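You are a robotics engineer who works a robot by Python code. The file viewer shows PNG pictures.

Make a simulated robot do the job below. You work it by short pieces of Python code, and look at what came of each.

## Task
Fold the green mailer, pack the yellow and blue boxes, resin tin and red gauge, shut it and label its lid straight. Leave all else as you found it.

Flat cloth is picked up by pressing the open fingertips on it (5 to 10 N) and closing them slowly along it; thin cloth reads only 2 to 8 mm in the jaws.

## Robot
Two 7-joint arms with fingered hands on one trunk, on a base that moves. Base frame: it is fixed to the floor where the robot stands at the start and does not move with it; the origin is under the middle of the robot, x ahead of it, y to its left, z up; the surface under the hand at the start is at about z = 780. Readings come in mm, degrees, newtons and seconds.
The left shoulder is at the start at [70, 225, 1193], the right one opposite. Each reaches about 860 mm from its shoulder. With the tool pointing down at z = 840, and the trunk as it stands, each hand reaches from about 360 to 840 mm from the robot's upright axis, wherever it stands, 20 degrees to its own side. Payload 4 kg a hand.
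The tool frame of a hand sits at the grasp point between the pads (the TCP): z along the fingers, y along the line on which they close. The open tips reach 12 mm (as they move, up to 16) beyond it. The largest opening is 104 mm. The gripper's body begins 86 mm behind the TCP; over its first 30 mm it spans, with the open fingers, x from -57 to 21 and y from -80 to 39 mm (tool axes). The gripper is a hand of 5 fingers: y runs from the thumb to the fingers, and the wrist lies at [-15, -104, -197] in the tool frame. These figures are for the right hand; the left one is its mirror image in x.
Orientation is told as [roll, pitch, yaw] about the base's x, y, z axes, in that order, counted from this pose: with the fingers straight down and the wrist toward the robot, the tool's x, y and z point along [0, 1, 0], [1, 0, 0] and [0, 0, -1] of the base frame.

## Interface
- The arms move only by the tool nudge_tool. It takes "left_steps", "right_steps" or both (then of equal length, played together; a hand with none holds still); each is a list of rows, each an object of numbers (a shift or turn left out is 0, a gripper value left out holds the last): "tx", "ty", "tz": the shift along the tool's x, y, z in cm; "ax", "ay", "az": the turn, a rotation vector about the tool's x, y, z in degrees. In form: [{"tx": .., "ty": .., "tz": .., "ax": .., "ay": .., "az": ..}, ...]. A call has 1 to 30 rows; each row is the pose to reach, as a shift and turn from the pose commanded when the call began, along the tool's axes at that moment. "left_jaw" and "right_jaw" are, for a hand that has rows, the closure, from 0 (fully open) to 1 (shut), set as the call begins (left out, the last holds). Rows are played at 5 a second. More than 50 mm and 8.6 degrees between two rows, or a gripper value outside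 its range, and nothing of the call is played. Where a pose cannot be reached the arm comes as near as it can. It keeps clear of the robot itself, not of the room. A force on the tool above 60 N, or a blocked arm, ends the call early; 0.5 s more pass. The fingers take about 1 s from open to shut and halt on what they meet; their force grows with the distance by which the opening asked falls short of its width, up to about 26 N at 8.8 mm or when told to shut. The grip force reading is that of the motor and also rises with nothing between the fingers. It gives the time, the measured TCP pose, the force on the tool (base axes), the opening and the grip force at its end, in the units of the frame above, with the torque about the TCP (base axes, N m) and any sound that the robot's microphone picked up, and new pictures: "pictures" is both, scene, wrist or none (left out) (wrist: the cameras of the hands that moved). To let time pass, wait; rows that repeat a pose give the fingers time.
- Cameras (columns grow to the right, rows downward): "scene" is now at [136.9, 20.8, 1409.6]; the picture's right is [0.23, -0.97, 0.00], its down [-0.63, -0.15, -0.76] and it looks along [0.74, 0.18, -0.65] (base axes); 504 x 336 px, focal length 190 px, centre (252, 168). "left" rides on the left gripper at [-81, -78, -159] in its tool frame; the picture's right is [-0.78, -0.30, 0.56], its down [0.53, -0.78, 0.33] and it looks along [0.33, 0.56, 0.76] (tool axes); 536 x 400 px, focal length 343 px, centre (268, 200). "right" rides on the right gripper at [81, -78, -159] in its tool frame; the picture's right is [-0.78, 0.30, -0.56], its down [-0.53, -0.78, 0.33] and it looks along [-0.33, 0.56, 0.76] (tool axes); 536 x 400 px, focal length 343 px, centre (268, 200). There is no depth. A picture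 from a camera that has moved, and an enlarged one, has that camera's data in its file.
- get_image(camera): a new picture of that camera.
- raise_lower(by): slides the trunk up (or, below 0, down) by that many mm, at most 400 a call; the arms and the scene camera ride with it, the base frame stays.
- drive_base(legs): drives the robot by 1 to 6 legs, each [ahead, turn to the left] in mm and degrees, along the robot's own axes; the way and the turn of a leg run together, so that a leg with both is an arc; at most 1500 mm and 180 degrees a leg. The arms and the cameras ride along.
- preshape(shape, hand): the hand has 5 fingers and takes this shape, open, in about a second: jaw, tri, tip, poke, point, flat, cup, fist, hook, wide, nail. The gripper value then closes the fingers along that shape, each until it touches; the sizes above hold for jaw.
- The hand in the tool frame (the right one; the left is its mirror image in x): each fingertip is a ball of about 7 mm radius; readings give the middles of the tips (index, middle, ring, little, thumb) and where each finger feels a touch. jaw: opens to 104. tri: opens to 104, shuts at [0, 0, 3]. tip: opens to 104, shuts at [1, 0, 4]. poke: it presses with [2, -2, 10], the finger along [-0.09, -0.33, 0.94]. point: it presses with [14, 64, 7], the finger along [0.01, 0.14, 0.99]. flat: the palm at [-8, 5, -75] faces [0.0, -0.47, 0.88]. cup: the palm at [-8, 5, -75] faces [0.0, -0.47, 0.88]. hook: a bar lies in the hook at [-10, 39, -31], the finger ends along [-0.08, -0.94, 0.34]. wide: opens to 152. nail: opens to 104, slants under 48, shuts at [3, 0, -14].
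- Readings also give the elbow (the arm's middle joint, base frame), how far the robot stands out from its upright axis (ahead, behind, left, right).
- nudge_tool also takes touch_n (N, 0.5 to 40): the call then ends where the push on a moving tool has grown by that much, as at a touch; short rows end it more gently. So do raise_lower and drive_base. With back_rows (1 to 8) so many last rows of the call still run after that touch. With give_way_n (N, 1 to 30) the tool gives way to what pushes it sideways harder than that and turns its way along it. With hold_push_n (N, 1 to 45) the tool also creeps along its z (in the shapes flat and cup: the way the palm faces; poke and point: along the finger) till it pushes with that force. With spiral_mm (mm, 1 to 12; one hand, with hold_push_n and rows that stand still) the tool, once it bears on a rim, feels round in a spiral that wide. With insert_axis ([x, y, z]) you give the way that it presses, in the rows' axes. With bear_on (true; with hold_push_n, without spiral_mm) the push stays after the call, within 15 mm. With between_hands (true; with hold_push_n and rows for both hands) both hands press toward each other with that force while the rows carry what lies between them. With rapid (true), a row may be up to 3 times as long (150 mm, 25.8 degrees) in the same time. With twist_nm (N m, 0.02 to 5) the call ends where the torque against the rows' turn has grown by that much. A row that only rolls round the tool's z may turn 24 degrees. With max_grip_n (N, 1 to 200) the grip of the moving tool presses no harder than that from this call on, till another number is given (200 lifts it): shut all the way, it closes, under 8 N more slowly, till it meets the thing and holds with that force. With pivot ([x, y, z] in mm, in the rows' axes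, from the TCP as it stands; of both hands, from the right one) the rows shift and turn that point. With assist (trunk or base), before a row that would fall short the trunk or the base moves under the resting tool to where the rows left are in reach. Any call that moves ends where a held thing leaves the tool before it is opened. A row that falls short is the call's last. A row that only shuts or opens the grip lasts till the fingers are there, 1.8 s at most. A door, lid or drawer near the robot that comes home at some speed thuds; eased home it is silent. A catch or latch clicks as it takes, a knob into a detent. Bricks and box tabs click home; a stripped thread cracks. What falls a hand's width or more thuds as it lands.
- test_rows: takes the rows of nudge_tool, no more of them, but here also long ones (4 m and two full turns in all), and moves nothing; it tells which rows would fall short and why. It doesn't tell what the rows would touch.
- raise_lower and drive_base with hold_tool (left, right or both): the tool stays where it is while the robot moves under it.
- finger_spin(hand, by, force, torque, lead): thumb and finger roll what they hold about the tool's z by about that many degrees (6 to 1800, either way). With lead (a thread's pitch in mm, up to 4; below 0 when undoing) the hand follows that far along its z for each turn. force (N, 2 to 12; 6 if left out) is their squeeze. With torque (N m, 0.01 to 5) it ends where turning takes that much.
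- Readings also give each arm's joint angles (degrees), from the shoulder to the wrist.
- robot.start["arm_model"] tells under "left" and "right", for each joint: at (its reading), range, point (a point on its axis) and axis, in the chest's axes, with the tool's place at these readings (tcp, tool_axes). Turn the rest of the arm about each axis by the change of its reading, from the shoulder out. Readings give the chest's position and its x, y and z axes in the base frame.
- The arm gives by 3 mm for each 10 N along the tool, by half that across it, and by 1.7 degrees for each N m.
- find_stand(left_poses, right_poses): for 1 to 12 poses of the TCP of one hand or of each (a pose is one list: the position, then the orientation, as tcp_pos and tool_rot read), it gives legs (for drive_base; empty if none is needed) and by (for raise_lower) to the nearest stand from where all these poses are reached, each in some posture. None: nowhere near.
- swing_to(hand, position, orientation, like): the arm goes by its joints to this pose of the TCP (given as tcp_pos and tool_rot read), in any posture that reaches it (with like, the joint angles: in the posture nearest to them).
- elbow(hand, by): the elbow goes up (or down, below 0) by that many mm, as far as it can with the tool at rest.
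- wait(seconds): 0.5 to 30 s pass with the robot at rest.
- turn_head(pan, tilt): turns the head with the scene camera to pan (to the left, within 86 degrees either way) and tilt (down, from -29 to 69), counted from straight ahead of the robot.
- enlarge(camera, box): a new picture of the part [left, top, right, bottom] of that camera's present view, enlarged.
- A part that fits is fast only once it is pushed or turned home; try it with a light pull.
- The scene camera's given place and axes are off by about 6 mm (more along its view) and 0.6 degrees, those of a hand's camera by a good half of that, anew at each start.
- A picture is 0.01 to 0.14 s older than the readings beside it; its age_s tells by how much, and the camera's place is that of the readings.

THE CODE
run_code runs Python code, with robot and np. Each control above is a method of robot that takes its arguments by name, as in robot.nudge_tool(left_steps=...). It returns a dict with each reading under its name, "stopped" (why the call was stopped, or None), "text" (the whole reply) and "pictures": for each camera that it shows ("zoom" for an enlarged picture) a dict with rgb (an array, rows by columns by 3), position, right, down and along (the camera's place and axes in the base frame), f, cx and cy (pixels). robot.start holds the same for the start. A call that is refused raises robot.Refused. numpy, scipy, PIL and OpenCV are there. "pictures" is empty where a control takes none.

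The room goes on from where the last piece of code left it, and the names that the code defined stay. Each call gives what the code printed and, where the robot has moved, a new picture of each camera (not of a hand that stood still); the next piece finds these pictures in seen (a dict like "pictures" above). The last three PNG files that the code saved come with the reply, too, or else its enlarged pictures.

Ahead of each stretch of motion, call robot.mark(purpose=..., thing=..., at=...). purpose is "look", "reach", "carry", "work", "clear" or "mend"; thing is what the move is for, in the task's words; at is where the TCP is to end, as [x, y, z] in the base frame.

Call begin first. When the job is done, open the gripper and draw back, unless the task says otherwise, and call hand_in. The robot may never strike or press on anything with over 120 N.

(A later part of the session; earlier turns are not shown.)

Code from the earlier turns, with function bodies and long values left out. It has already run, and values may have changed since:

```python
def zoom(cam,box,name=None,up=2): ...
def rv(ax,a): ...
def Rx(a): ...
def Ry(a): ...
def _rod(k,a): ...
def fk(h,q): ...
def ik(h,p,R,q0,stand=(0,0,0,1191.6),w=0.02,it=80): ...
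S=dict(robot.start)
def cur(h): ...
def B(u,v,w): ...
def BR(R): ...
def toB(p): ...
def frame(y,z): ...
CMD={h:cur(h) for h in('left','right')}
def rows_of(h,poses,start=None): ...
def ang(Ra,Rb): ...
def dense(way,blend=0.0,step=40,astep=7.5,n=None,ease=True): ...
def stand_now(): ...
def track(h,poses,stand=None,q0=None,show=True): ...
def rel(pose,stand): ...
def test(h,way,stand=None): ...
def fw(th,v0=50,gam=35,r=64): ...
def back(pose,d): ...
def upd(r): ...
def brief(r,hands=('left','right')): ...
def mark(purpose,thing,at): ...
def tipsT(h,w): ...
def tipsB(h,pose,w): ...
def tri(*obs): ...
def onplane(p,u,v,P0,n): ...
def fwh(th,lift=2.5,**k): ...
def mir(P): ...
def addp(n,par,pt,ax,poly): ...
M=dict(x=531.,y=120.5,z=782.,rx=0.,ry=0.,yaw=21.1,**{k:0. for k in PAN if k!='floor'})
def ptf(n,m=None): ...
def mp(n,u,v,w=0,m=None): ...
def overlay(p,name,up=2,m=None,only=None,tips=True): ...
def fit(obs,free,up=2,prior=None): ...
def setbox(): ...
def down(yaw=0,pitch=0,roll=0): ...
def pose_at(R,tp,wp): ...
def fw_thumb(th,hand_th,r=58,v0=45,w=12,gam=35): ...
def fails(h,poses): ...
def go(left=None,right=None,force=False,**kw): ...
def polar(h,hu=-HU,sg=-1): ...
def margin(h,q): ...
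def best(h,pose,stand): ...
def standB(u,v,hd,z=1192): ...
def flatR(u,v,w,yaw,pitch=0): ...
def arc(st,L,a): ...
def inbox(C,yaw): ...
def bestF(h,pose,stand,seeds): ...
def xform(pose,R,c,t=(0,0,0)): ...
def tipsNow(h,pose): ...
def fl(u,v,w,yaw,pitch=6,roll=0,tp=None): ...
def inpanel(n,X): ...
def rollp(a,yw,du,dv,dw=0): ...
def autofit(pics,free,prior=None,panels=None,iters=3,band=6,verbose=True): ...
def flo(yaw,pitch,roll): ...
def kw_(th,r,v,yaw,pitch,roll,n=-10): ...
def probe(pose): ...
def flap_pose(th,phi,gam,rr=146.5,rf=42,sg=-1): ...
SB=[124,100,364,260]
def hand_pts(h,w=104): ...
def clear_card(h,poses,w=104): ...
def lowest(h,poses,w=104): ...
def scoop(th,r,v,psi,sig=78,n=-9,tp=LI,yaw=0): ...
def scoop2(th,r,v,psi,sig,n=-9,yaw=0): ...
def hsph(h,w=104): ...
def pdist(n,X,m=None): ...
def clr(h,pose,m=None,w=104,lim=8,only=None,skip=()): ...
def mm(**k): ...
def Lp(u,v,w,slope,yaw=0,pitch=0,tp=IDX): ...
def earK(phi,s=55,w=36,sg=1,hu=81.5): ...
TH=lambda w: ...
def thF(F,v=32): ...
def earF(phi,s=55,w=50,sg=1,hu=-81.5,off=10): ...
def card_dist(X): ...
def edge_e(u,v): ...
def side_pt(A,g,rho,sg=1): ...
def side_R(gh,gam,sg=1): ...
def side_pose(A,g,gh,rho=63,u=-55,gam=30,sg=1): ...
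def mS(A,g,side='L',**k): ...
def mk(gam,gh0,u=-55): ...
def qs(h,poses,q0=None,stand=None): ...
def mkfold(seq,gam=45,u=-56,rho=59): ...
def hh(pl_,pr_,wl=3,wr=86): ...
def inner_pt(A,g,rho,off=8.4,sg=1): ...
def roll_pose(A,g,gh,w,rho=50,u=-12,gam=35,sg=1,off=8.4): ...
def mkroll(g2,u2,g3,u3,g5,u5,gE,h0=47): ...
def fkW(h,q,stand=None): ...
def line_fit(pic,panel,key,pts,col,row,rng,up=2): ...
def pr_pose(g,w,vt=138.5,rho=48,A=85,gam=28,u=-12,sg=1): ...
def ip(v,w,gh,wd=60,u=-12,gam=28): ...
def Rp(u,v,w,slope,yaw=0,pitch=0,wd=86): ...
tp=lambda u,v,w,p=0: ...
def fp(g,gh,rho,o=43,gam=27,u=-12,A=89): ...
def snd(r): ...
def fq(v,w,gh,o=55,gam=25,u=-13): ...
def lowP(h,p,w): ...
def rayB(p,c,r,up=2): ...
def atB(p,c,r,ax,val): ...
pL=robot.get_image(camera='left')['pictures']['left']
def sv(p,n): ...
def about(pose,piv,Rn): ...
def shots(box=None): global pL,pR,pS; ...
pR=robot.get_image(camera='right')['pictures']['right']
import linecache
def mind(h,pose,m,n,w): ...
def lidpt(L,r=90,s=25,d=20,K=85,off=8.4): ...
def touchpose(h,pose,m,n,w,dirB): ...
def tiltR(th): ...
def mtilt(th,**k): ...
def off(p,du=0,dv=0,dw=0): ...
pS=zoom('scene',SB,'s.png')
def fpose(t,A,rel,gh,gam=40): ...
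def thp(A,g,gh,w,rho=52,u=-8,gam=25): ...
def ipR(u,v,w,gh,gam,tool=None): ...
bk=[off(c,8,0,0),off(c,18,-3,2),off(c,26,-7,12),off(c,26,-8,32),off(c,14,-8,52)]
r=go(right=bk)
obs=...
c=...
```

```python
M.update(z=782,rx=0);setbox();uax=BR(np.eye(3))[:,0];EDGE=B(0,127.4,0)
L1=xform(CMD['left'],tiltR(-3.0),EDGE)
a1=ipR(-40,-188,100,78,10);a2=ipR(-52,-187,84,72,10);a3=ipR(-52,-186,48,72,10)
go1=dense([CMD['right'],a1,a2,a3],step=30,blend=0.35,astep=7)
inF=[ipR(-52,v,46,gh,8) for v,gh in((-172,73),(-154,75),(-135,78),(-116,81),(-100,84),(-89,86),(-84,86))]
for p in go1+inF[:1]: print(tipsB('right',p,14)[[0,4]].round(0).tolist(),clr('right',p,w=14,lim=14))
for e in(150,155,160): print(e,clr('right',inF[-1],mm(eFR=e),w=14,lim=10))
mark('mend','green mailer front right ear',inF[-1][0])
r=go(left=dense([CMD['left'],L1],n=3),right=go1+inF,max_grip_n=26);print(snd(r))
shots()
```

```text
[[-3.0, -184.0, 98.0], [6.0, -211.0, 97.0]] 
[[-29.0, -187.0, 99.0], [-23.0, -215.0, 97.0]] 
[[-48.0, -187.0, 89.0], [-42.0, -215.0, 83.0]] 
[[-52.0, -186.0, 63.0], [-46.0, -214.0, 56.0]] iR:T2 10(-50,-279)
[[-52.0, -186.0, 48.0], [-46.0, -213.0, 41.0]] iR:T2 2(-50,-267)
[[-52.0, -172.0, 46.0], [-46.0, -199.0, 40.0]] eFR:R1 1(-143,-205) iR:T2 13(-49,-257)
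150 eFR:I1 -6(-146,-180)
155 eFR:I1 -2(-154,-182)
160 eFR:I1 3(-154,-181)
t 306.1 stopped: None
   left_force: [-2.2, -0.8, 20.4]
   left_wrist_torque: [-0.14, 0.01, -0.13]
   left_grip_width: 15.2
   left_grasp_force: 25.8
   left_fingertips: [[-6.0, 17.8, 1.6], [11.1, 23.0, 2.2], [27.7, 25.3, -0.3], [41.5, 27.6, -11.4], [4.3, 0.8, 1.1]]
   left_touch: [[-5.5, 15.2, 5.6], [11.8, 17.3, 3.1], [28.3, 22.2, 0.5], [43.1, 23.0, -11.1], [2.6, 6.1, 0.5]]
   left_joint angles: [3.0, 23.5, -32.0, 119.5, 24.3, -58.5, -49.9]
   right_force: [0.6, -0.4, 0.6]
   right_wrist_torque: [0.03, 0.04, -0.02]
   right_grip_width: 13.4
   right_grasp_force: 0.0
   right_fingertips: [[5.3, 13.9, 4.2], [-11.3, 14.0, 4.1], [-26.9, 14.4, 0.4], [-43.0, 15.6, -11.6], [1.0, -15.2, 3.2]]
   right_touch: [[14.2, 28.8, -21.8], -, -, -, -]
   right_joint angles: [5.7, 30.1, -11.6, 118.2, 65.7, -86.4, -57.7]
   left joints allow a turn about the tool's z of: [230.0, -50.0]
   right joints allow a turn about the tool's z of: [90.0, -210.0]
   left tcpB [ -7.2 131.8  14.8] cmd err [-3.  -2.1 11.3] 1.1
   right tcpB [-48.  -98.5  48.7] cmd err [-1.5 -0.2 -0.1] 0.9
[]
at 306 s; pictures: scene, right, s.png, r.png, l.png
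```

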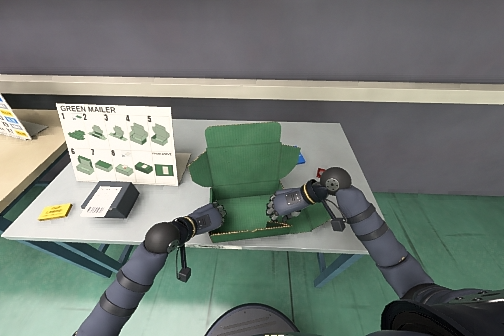

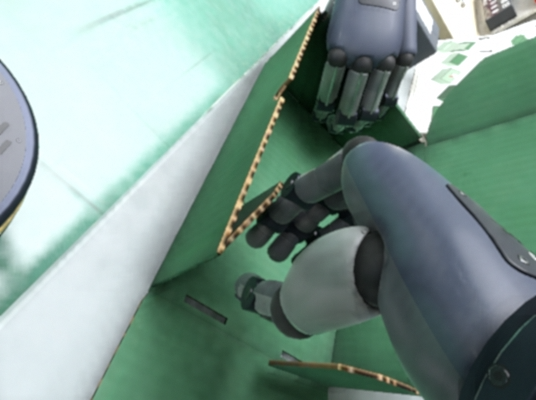

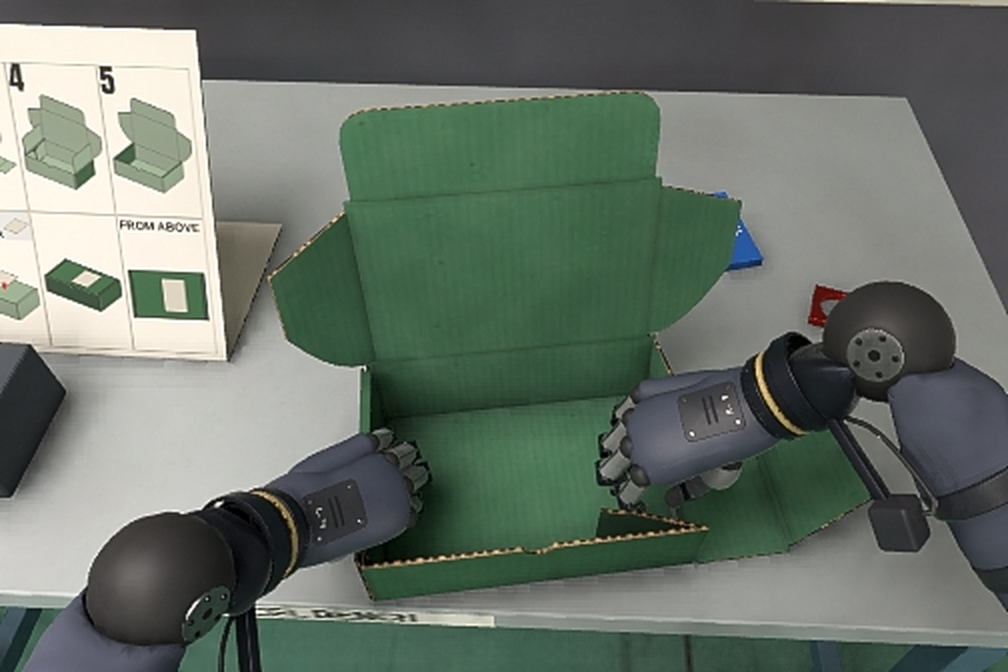

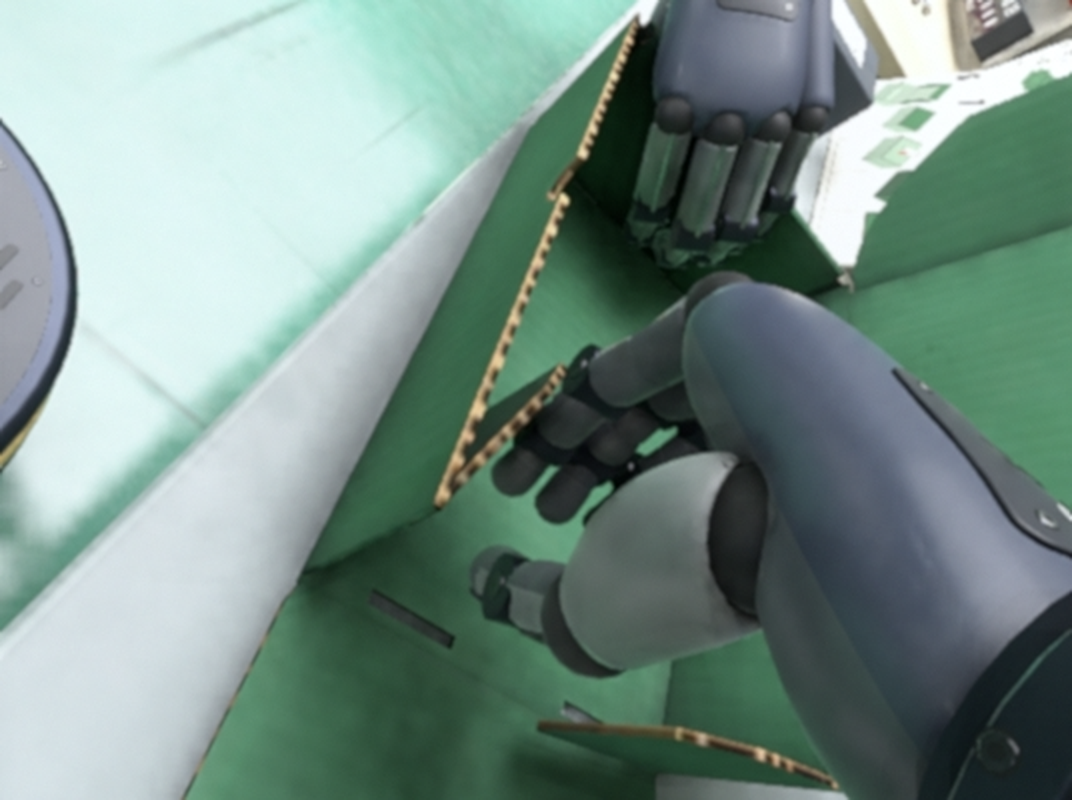

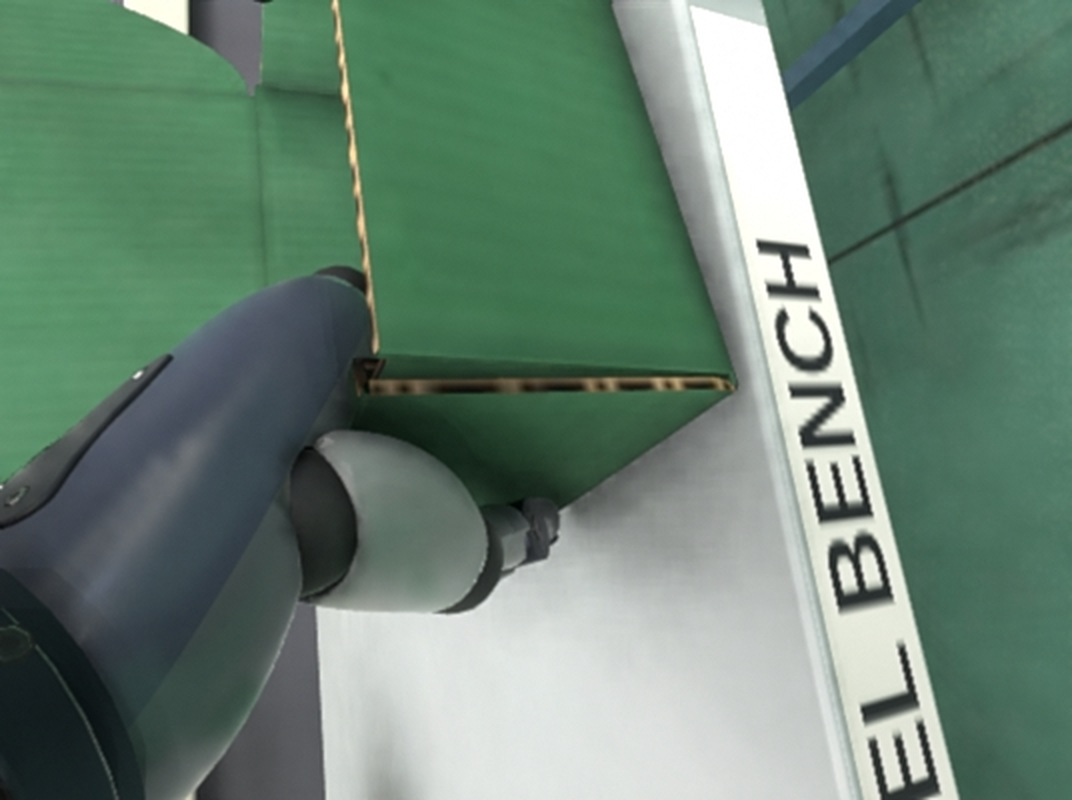

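```python
M.update(eFR=155)
obs=[(pS,'floor',(-82.5,125.5,-1),372,600),(pS,'F',(-158.5,122,0),361,565),(pS,'F',(-158.5,11,0),525,549),(pS,'F',(-158.5,-122,0),708,528),(pS,'oR',(-83,-203.5,0),786,552),(pS,'K',(158.5,-122,0),654,334),(pS,'lid',(318,-115.5,0),660,178),(pS,'lid',(318,115.5,0),345,203),(pS,'eFR',(-140,-200,0),602,510),(pS,'iR',(-76,-285,0),872,502),
(pL,'floor',(-82.5,125.5,-1),736,385),(pL,'F',(-158.5,122,0),376,352),(pL,'K',(158.5,-122,0),253,95),
(pR,'F',(-158.5,-123,0),440,506),(pR,'oR',(-83,-127,0),298,585),(pR,'K',(158.5,122,0),850,284),(pR,'floor',(-60,-120,1.4),373,597),(pR,'floor',(-27,-120,1.4),452,642),(pR,'eKR',(88,-200,0),540,727),(pR,'eKR',(140,-200,0),680,733),(pR,'F',(-158.5,-11,0),565,198),(pR,'F',(-158.5,122,0),637,22)]
fit(obs,['x','y','z','rx','yaw','eKR','eFR','iR','F','K','lid'])
for c in[(-82,126),(82,126),(-82,-126),(82,-126)]: print(c,(mp('floor',*c,-1.4)[2]-780.6).round(1),round(mp('floor',*c)[:2]@[np.cos(np.radians(11.8)),np.sin(np.radians(11.8))]-423,1))
setbox();print(tipsNow('left',cur('left')).round(0),tipsNow('right',cur('right')).round(0))
```

```text
{'x': 507.8, 'y': 134.5, 'z': 780.0, 'rx': 0.3, 'yaw': 21.5, 'eKR': 83.3, 'eFR': 157.9, 'iR': 25.1, 'F': 84.6, 'K': 85.1, 'lid': -4.3} res mm [2.2 2.  1.9 1.4 2.  2.8 1.1 1.1 0.3 0.2 5.1 2.6 3.3 1.9 1.2 0.3 1.8 2.7 1.6 1.6 1.1 3.8]
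(-82, 126) -0.9 -0.4
(82, 126) -1.5 161.3
(-82, -126) -2.4 41.9
(82, -126) -3.0 203.6
[[ -8. 114.  10.]
 [  7. 112.  20.]
 [ 20. 113.  31.]
 [ 25. 113.  48.]
 [ -4. 132.  16.]] [[ -53.  -84.   45.]
 [ -36.  -84.   47.]
 [ -21.  -84.   53.]
 [  -7.  -84.   67.]
 [ -49. -114.   44.]]
at 306 s; pictures: none, as the robot has not moved
```

```python
M.update(z=782,rx=0,eFR=83,sR=26,iR=26,oR=1);setbox()
G=(mp('iR',-56,-263.5),side_R(58,40,-1));print(toB(G[0]))
w1=(B(-46,-140,62),side_R(82,14,-1));w2=(B(-50,-205,118),side_R(70,28,-1));w3=(B(-66,-272,112),side_R(58,40,-1));w4=off(G,-12,-22,30)
out=dense([CMD['right'],w1,w2,w3,w4],step=36,blend=0.45,astep=7.5)
for p in out: print(toB(p[0]).round(0),clr('right',p,w=44,lim=12,skip=('eFR',)))
for p in (off(G,-6,-11,15),G): print(toB(p[0]).round(0),clr('right',p,w=44,lim=14))
mark('reach','green mailer right side panel',G[0])
r=go(right=out[:2],quiet=True)
r=go(right=out[2:],rj=0.58);print(snd(r))
shots()
```

```text
[ -55.8 -241.5   48.6]
[ -46. -115.   54.] 
[ -46. -147.   68.] 
[ -48. -173.   90.] 
[ -50. -199.  112.] 
[ -55. -227.  116.] 
[ -62. -257.  113.] 
[ -67. -268.   96.] 
[ -68. -263.   79.] 
[ -62. -252.   64.] 
[ -56. -241.   49.] 
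t 308.8 stopped: None
   right_force: [0.9, 0.2, -0.2]
   right_wrist_torque: [-0.03, -0.02, 0.03]
   right_grip_width: 42.0
   right_grasp_force: 0.1
   right_fingertips: [[5.8, 29.3, 4.2], [-11.1, 28.8, 4.9], [-27.4, 30.0, -0.4], [-43.8, 31.6, -11.5], [0.3, -29.3, 4.0]]
   right_joint angles: [-23.1, 21.8, 34.9, 109.1, 106.9, -80.3, -111.4]
   right joints allow a turn about the tool's z of: [100.0, -180.0]
   right tcpB [ -68.3 -264.1   79.4] cmd err [-0.5 -0.6  0.8] 0.7
[]
at 309 s; pictures: scene, right, s.png, r.png, l.png
```

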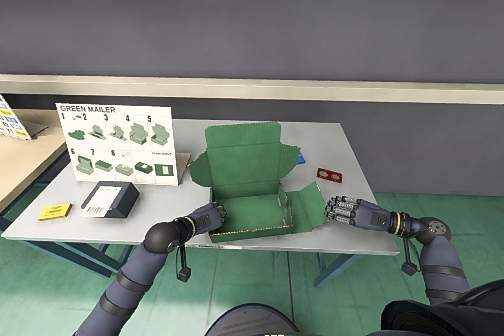

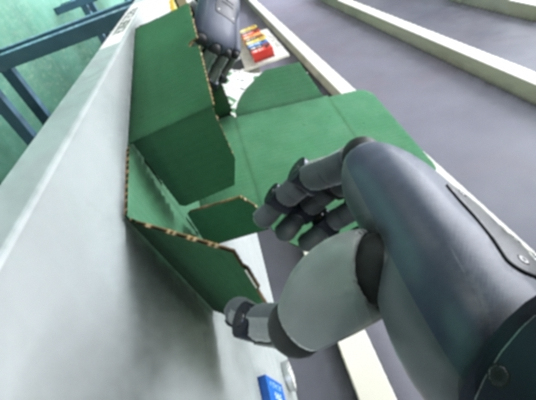

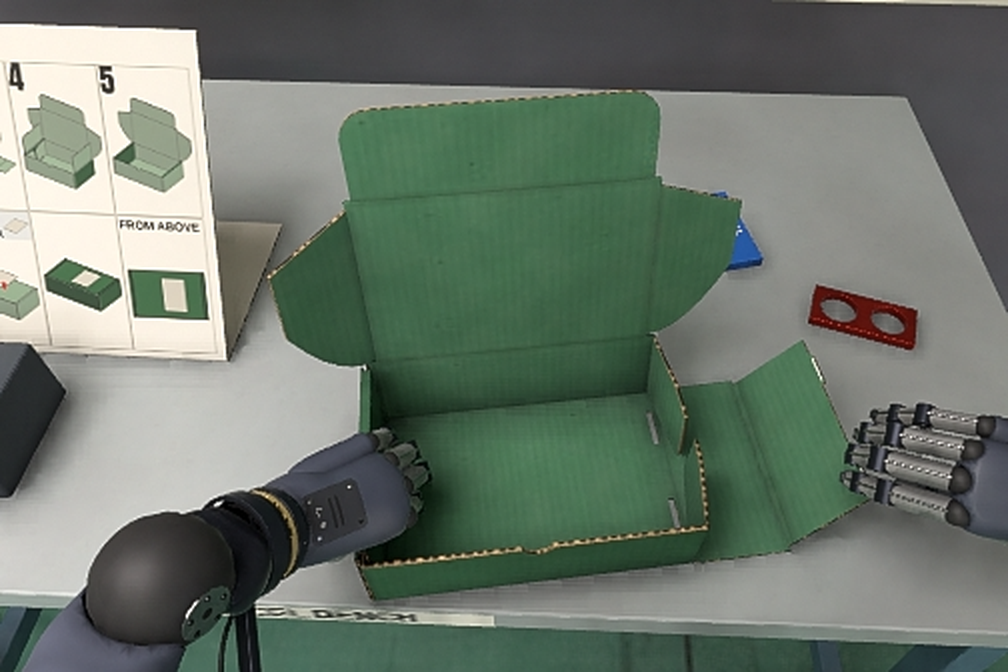

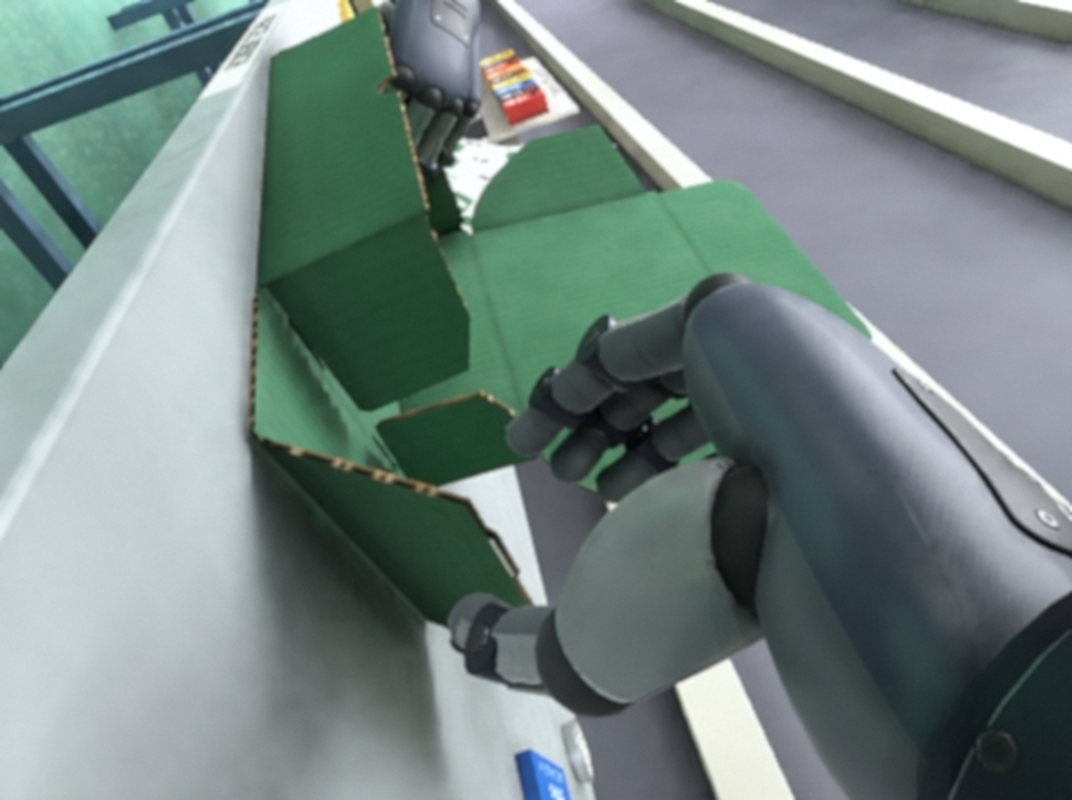

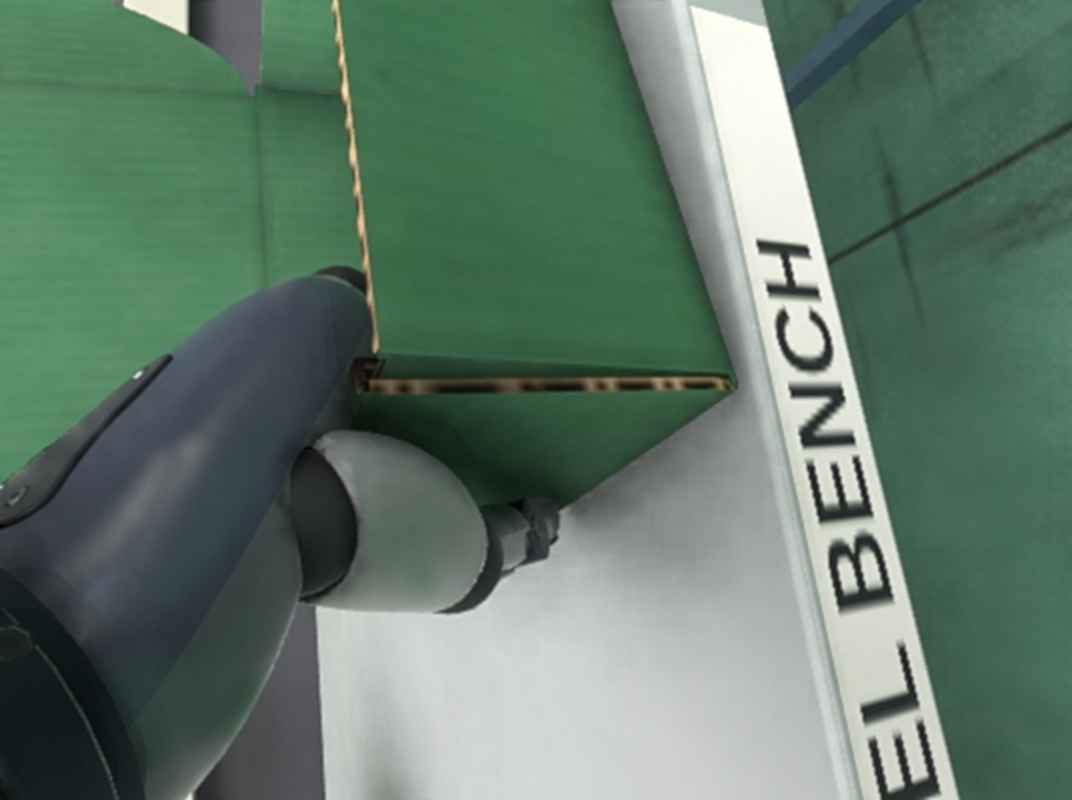

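```python
obs=[(pS,'floor',(-82.5,125.5,-1),372,600),(pS,'F',(-158.5,122,0),361,565),(pS,'F',(-158.5,11,0),525,549),(pS,'F',(-158.5,-122,0),707,529),(pS,'oR',(-83,-203.5,0),787,552),(pS,'K',(158.5,-122,0),654,334),(pS,'iR',(76,-285,0),803,341),(pS,'floor',(60,-120,1.4),649,413),(pS,'floor',(27,-120,1.4),656,443),(pS,'floor',(-27,-120,1.4),671,499),(pS,'eFR',(-140,-200,0),696,441),(pS,'eKR',(140,-200,0),686,417),
(pR,'F',(-158.5,122,0),380,9),(pR,'floor',(-82.5,125.5,-1),271,58),(pR,'oR',(-83,-127,0),256,295),(pR,'oR',(-83,-203.5,0),251,432),(pR,'iR',(-76,-285,0),468,503),(pR,'eFR',(-140,-200,0),468,369),(pR,'eKR',(88,-200,0),378,427),(pR,'iR',(78.5,-210,0),426,621)]
fit(obs,['x','y','yaw','eKR','eFR','iR','oR']);M['sR']=M['iR']=(M['sR']+M['iR'])/2;setbox()
G=(mp('iR',-56,-263.5),side_R(58,40,-1));print(toB(G[0]))
def fpose(A,rel,gh,gam=40,dy=0):
    R=side_R(gh,gam,-1);return (mp('iR',-56,-263.5,0,mm(oR=A,sR=rel/2,iR=rel/2))+R@np.array([0,dy,0.]),R)
sq=[(3,57,62),(10,61,69),(18,63,77),(26,64,85),(34,65,93),(42,66,101),(50,66,108),(58,66,115),(66,66,122),(74,65,128),(81,64,132),(85,63,134)]
fR=[fpose(*s,dy=2) for s in sq]
for s,p in zip(sq,fR): print(s,toB(p[0]).round(0),clr('right',p,mm(oR=s[0],sR=s[1]/2,iR=s[1]/2,eFR=86,eKR=86),w=3,lim=14,skip=('iR',)))
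print(fails('right',[off(G,-6,-11,15),G]+fR))
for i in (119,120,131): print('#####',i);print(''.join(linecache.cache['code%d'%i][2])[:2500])
```

```text
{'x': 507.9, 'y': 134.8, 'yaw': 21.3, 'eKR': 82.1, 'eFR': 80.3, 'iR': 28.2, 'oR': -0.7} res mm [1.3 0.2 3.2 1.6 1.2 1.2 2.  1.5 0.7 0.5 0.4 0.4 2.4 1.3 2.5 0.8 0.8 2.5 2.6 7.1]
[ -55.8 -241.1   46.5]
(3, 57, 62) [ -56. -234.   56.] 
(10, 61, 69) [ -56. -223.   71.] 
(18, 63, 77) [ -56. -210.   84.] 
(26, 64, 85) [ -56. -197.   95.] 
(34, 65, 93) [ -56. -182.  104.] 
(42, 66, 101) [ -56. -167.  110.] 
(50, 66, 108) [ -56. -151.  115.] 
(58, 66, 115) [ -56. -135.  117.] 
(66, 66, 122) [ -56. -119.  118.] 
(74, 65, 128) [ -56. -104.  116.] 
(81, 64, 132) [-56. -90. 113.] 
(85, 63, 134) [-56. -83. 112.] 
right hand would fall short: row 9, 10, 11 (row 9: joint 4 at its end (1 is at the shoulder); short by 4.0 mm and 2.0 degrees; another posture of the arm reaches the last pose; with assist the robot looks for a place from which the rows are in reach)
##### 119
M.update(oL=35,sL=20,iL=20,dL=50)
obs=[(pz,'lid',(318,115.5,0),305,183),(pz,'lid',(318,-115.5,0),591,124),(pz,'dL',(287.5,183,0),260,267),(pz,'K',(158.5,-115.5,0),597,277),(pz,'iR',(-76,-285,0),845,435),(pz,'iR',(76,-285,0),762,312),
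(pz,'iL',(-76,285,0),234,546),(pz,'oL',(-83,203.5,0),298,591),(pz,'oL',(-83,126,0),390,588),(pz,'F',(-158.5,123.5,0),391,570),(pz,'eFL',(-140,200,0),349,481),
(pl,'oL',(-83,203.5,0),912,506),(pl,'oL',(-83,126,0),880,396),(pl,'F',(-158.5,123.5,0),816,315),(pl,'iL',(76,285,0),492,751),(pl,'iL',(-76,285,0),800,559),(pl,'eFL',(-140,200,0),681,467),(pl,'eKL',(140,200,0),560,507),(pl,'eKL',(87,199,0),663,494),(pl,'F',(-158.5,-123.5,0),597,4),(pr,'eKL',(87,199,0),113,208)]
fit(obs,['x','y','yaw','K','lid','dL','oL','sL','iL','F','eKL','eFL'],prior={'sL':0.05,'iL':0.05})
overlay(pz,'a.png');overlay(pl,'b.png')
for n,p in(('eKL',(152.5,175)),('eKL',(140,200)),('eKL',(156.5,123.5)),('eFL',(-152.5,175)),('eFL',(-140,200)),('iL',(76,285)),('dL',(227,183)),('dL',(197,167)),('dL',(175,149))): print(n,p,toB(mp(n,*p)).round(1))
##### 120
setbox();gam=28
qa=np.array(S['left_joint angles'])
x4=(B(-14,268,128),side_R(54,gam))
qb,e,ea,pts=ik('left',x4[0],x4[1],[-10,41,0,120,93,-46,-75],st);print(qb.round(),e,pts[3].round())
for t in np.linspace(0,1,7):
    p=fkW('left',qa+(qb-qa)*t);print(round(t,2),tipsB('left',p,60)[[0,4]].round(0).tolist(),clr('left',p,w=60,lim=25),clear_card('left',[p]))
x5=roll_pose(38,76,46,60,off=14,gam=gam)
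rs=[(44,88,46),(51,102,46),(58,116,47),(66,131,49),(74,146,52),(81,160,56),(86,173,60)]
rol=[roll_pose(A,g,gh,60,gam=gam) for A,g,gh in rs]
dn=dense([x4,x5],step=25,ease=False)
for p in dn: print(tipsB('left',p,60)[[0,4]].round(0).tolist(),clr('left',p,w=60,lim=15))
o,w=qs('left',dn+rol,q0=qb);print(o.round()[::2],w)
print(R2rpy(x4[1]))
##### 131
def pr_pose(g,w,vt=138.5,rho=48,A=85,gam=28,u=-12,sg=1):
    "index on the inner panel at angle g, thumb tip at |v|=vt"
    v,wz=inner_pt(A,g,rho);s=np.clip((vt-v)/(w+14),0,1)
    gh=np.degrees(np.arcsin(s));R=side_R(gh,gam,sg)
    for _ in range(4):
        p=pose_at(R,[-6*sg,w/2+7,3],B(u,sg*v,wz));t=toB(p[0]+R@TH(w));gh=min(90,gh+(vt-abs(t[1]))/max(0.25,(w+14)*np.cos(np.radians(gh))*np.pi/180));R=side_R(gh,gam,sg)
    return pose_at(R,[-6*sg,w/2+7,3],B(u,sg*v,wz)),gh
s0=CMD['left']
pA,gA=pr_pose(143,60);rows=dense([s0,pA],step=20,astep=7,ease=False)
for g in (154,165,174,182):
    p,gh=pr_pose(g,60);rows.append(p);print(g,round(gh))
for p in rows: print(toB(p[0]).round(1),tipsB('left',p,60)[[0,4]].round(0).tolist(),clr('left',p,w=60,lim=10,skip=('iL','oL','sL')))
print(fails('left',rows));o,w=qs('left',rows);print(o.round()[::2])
at 309 s; pictures: scene
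```

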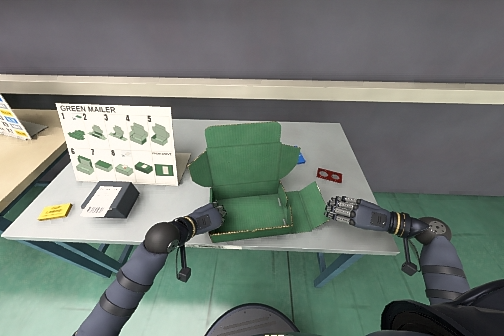

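```python
def fpose(A,rel,gh,gam=26,dy=0,u=-44):
    R=side_R(gh,gam,-1);return (mp('iR',u,-264.5,0,mm(oR=A,sR=rel/2,iR=rel/2))+R@np.array([0,dy,0.]),R)
G=fpose(0,51,57)
ap=dense([CMD['right'],off(G,-10,-12,16),G],step=16,astep=6,ease=False)
for p in ap: print(toB(p[0]).round(0),clr('right',p,w=44,lim=14))
sq=[(3,56,61),(10,60,68),(18,62,76),(26,63,84),(34,64,92),(42,65,99),(50,65,106),(58,65,113),(66,65,119),(74,64,124),(81,63,128),(85,62,130)]
fR=[fpose(*s,dy=2) for s in sq]
for s,p in zip(sq,fR): print(s,toB(p[0]).round(0),clr('right',p,mm(oR=s[0],sR=s[1]/2,iR=s[1]/2,eFR=86,eKR=86),w=3,lim=14,skip=('iR',)))
print(fails('right',ap+fR));q,_=track('right',ap+fR,show=3)
```

```text
[ -62. -261.   72.] 
[ -56. -257.   66.] 
[ -50. -252.   57.] 
[ -44. -244.   47.] 
(3, 56, 61) [ -44. -235.   57.] 
(10, 60, 68) [ -44. -224.   71.] 
(18, 62, 76) [ -44. -211.   85.] 
(26, 63, 84) [ -44. -198.   96.] 
(34, 64, 92) [ -44. -183.  105.] 
(42, 65, 99) [ -44. -167.  111.] 
(50, 65, 106) [ -44. -152.  116.] 
(58, 65, 113) [ -44. -135.  119.] 
(66, 65, 119) [ -44. -119.  119.] 
(74, 64, 124) [ -44. -103.  118.] 
(81, 63, 128) [-44. -90. 115.] 
(85, 62, 130) [-44. -83. 113.] 
None
0 [ -20.   25.   32.  106.  107.  -82. -108.] 0.0 0.0 elb [ -17. -374. -282.] wr [ 270. -489. -252.]
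3 [ -14.   28.   23.   99.  105.  -83. -104.] 0.0 0.0 elb [  18. -388. -283.] wr [ 314. -482. -269.]
6 [-15.  35.  18. 120.  86. -76. -86.] 0.1 0.0 elb [  21. -418. -264.] wr [ 318. -409. -175.]
9 [  1.  41.  -5. 135.  59. -85. -59.] 0.1 0.0 elb [  94. -442. -248.] wr [ 325. -293. -103.]
12 [  23.   32.  -34.  136.   36. -107.  -46.] 0.0 0.0 elb [ 196. -392. -256.] wr [ 332. -173.  -82.]
15 [  39.   29.  -57.  129.   33. -113.  -34.] 0.0 0.0 elb [ 266. -369. -224.] wr [336. -96. -92.]
at 309 s; pictures: scene
```

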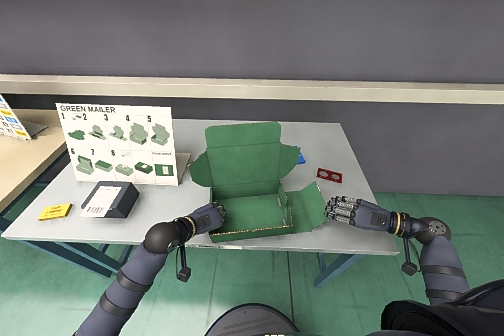

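```python
mark('reach','green mailer right side panel',G[0])
r=go(right=ap,quiet=True)
r=go(right=[G],rj=1,max_grip_n=22)
mark('work','green mailer right side wall',fR[-1][0])
r=go(right=fR[:8]);print(snd(r))
shots()
```

```text
t 311.9 stopped: None
   right_force: [-0.5, 0.5, 0.5]
   right_mean force: [0.16, 0.21, 0.15]
   right_wrist_torque: [0.07, -0.03, 0.06]
   right_grip_width: 0.1
   right_grasp_force: 22.1
   right_fingertips: [[4.3, 3.7, 4.1], [-10.9, 4.1, 2.8], [-28.5, 1.7, 2.4], [-42.4, 3.3, -12.7], [0.1, -8.7, 2.9]]
   right_touch: [[6.3, -0.7, 5.5], [-11.1, -1.3, 2.7], [-26.9, -2.9, 1.6], -, [0.1, -4.2, 1.7]]
   right_joint angles: [-14.5, 28.1, 24.0, 99.6, 104.4, -83.1, -103.9]
   right joints allow a turn about the tool's z of: [110.0, -120.0]
   right tcpB [ -45.1 -244.6   45.8] cmd err [-1.3 -0.9 -0.9] 0.5
t 314.0 stopped: None
   right_force: [0.5, -2.6, 0.1]
   right_wrist_torque: [-0.13, 0.0, 0.16]
   right_grip_width: 0.1
   right_grasp_force: 21.9
   right_fingertips: [[5.4, 3.0, 4.2], [-10.9, 4.1, 2.8], [-26.8, 3.9, 1.8], [-41.6, 2.1, -12.2], [0.1, -8.7, 2.9]]
   right_touch: [[5.4, -2.3, 4.1], [-10.5, -0.9, 4.1], [-27.3, 0.2, 0.4], -, [-0.4, -4.5, 3.3]]
   right_joint angles: [16.8, 36.0, -24.1, 136.8, 42.8, -101.4, -49.0]
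   right joints allow a turn about the tool's z of: [30.0, -220.0]
   right tcpB [ -43.5 -137.8  118. ] cmd err [ 0.1 -2.3 -0.7] 0.7
[]
at 314 s; pictures: scene, right, s.png, r.png, l.png
```

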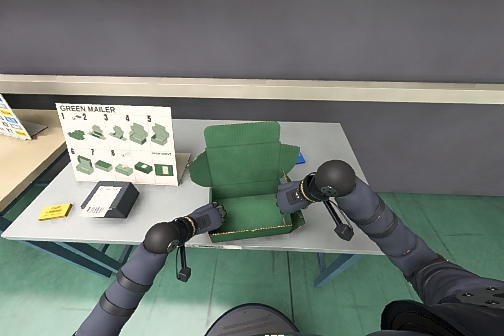

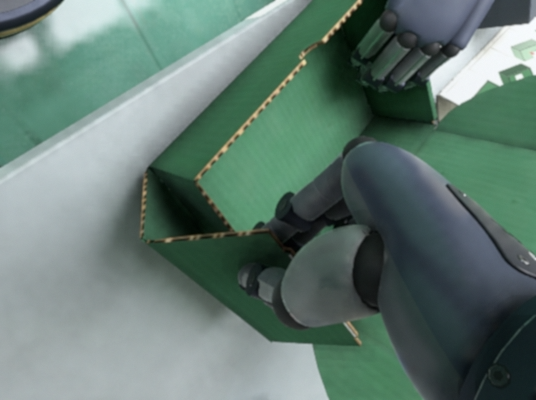

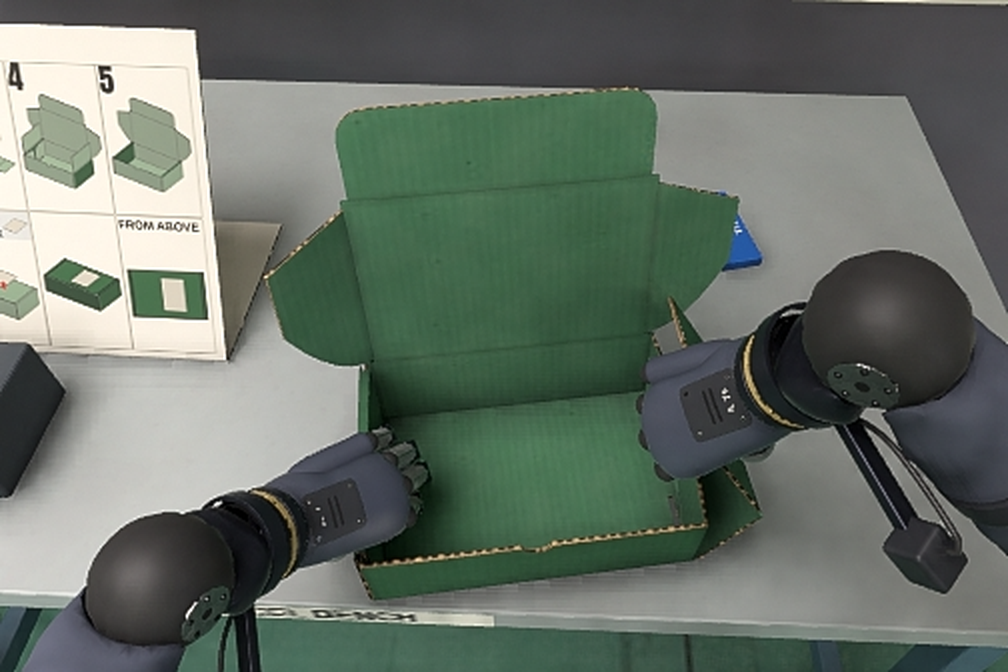

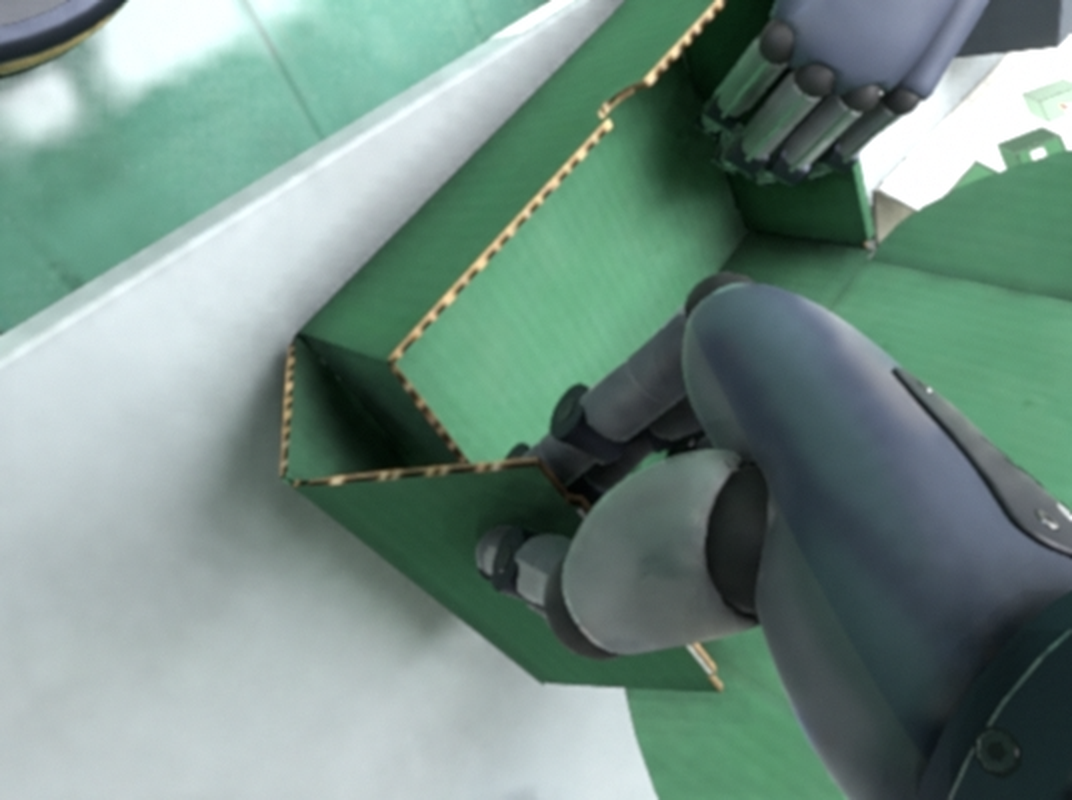

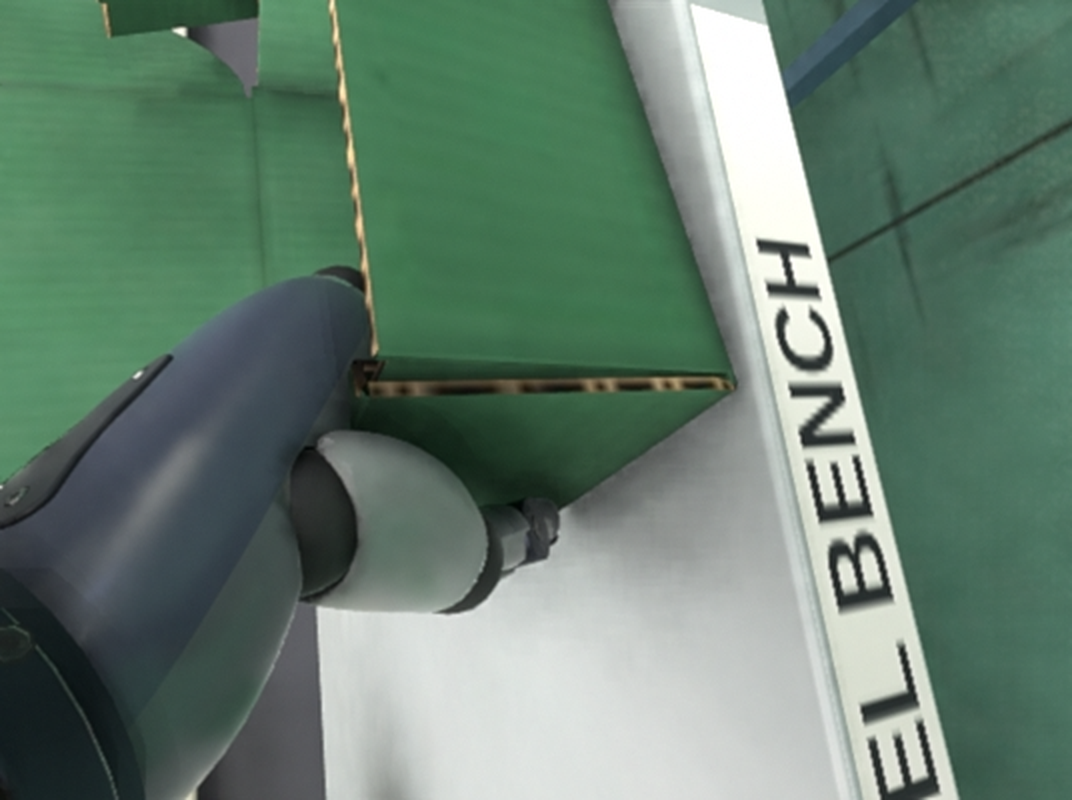

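```python
x1=(B(-44,-96,136),side_R(122,26,-1));x2=(B(-36,-140,172),side_R(102,26,-1));x3=(B(-22,-215,182),side_R(76,27,-1));x4=(B(-14,-272,150),side_R(56,28,-1))
out=dense([fR[-1],x1,x2,x3,x4],step=36,blend=0.5,astep=8)
for p in out: print(toB(p[0]).round(0),clr('right',p,mS(40,88,'R'),w=60,lim=15),'|',clr('right',p,mS(52,105,'R'),w=60,lim=15))
print(fails('right',fR[8:]+out))
r=go(right=fR[8:]);print(snd(r))
zS=zoom('scene',SB,'s2.png')
mark('clear','green mailer right inner wall',out[-1][0])
r=go(right=out,rj=0.42);print(snd(r))
shots()
```

```text
[-44. -89. 124.]  | 
[ -43. -103.  141.]  | iR:T 15(-42,-305)
[ -40. -119.  155.]  | iR:T 14(-39,-309)
[ -37. -136.  168.]  | 
[ -33. -155.  174.]  | 
[ -29. -177.  177.]  | 
[ -25. -198.  180.]  | 
[ -21. -219.  179.]  | 
[ -18. -240.  168.]  | 
[ -15. -261.  156.]  | 
[ -14. -272.  150.]  | 
None
t 315.6 stopped: None
   right_force: [0.0, -1.5, 3.5]
   right_wrist_torque: [-0.26, 0.08, 0.07]
   right_grip_width: 0.1
   right_grasp_force: 22.2
   right_fingertips: [[5.4, 3.0, 4.2], [-10.8, 5.1, 3.9], [-28.1, 5.0, 1.2], [-41.6, 2.1, -12.2], [0.1, -8.7, 2.9]]
   right_touch: [[6.5, -1.9, 3.0], [-12.5, -0.4, 2.5], [-27.4, 1.8, 0.0], -, [0.1, -3.7, 3.0]]
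   right_joint angles: [38.2, 27.8, -55.5, 129.1, 33.1, -114.2, -34.7]
   right joints allow a turn about the tool's z of: [170.0, -200.0]
   right tcpB [-44.4 -82.5 113.2] cmd err [-0.8  0.2  0.2] 0.8
[]
t 318.6 stopped: None
   right_force: [0.2, 0.4, -1.3]
   right_wrist_torque: [0.02, 0.01, -0.01]
   right_grip_width: 59.5
   right_grasp_force: 0.1
   right_fingertips: [[5.8, 36.8, 4.9], [-10.8, 36.4, 3.4], [-27.7, 37.6, 0.2], [-42.5, 39.5, -11.5], [0.6, -37.9, 3.1]]
   right_joint angles: [-13.3, 43.7, 24.6, 103.9, 117.5, -75.9, -94.6]
   right joints allow a turn about the tool's z of: [70.0, -120.0]
   right tcpB [ -14.2 -271.9  149.5] cmd err [-0.2  0.1 -0.5] 0.5
[]
at 319 s; pictures: scene, right, s.png, r.png, l.png
```

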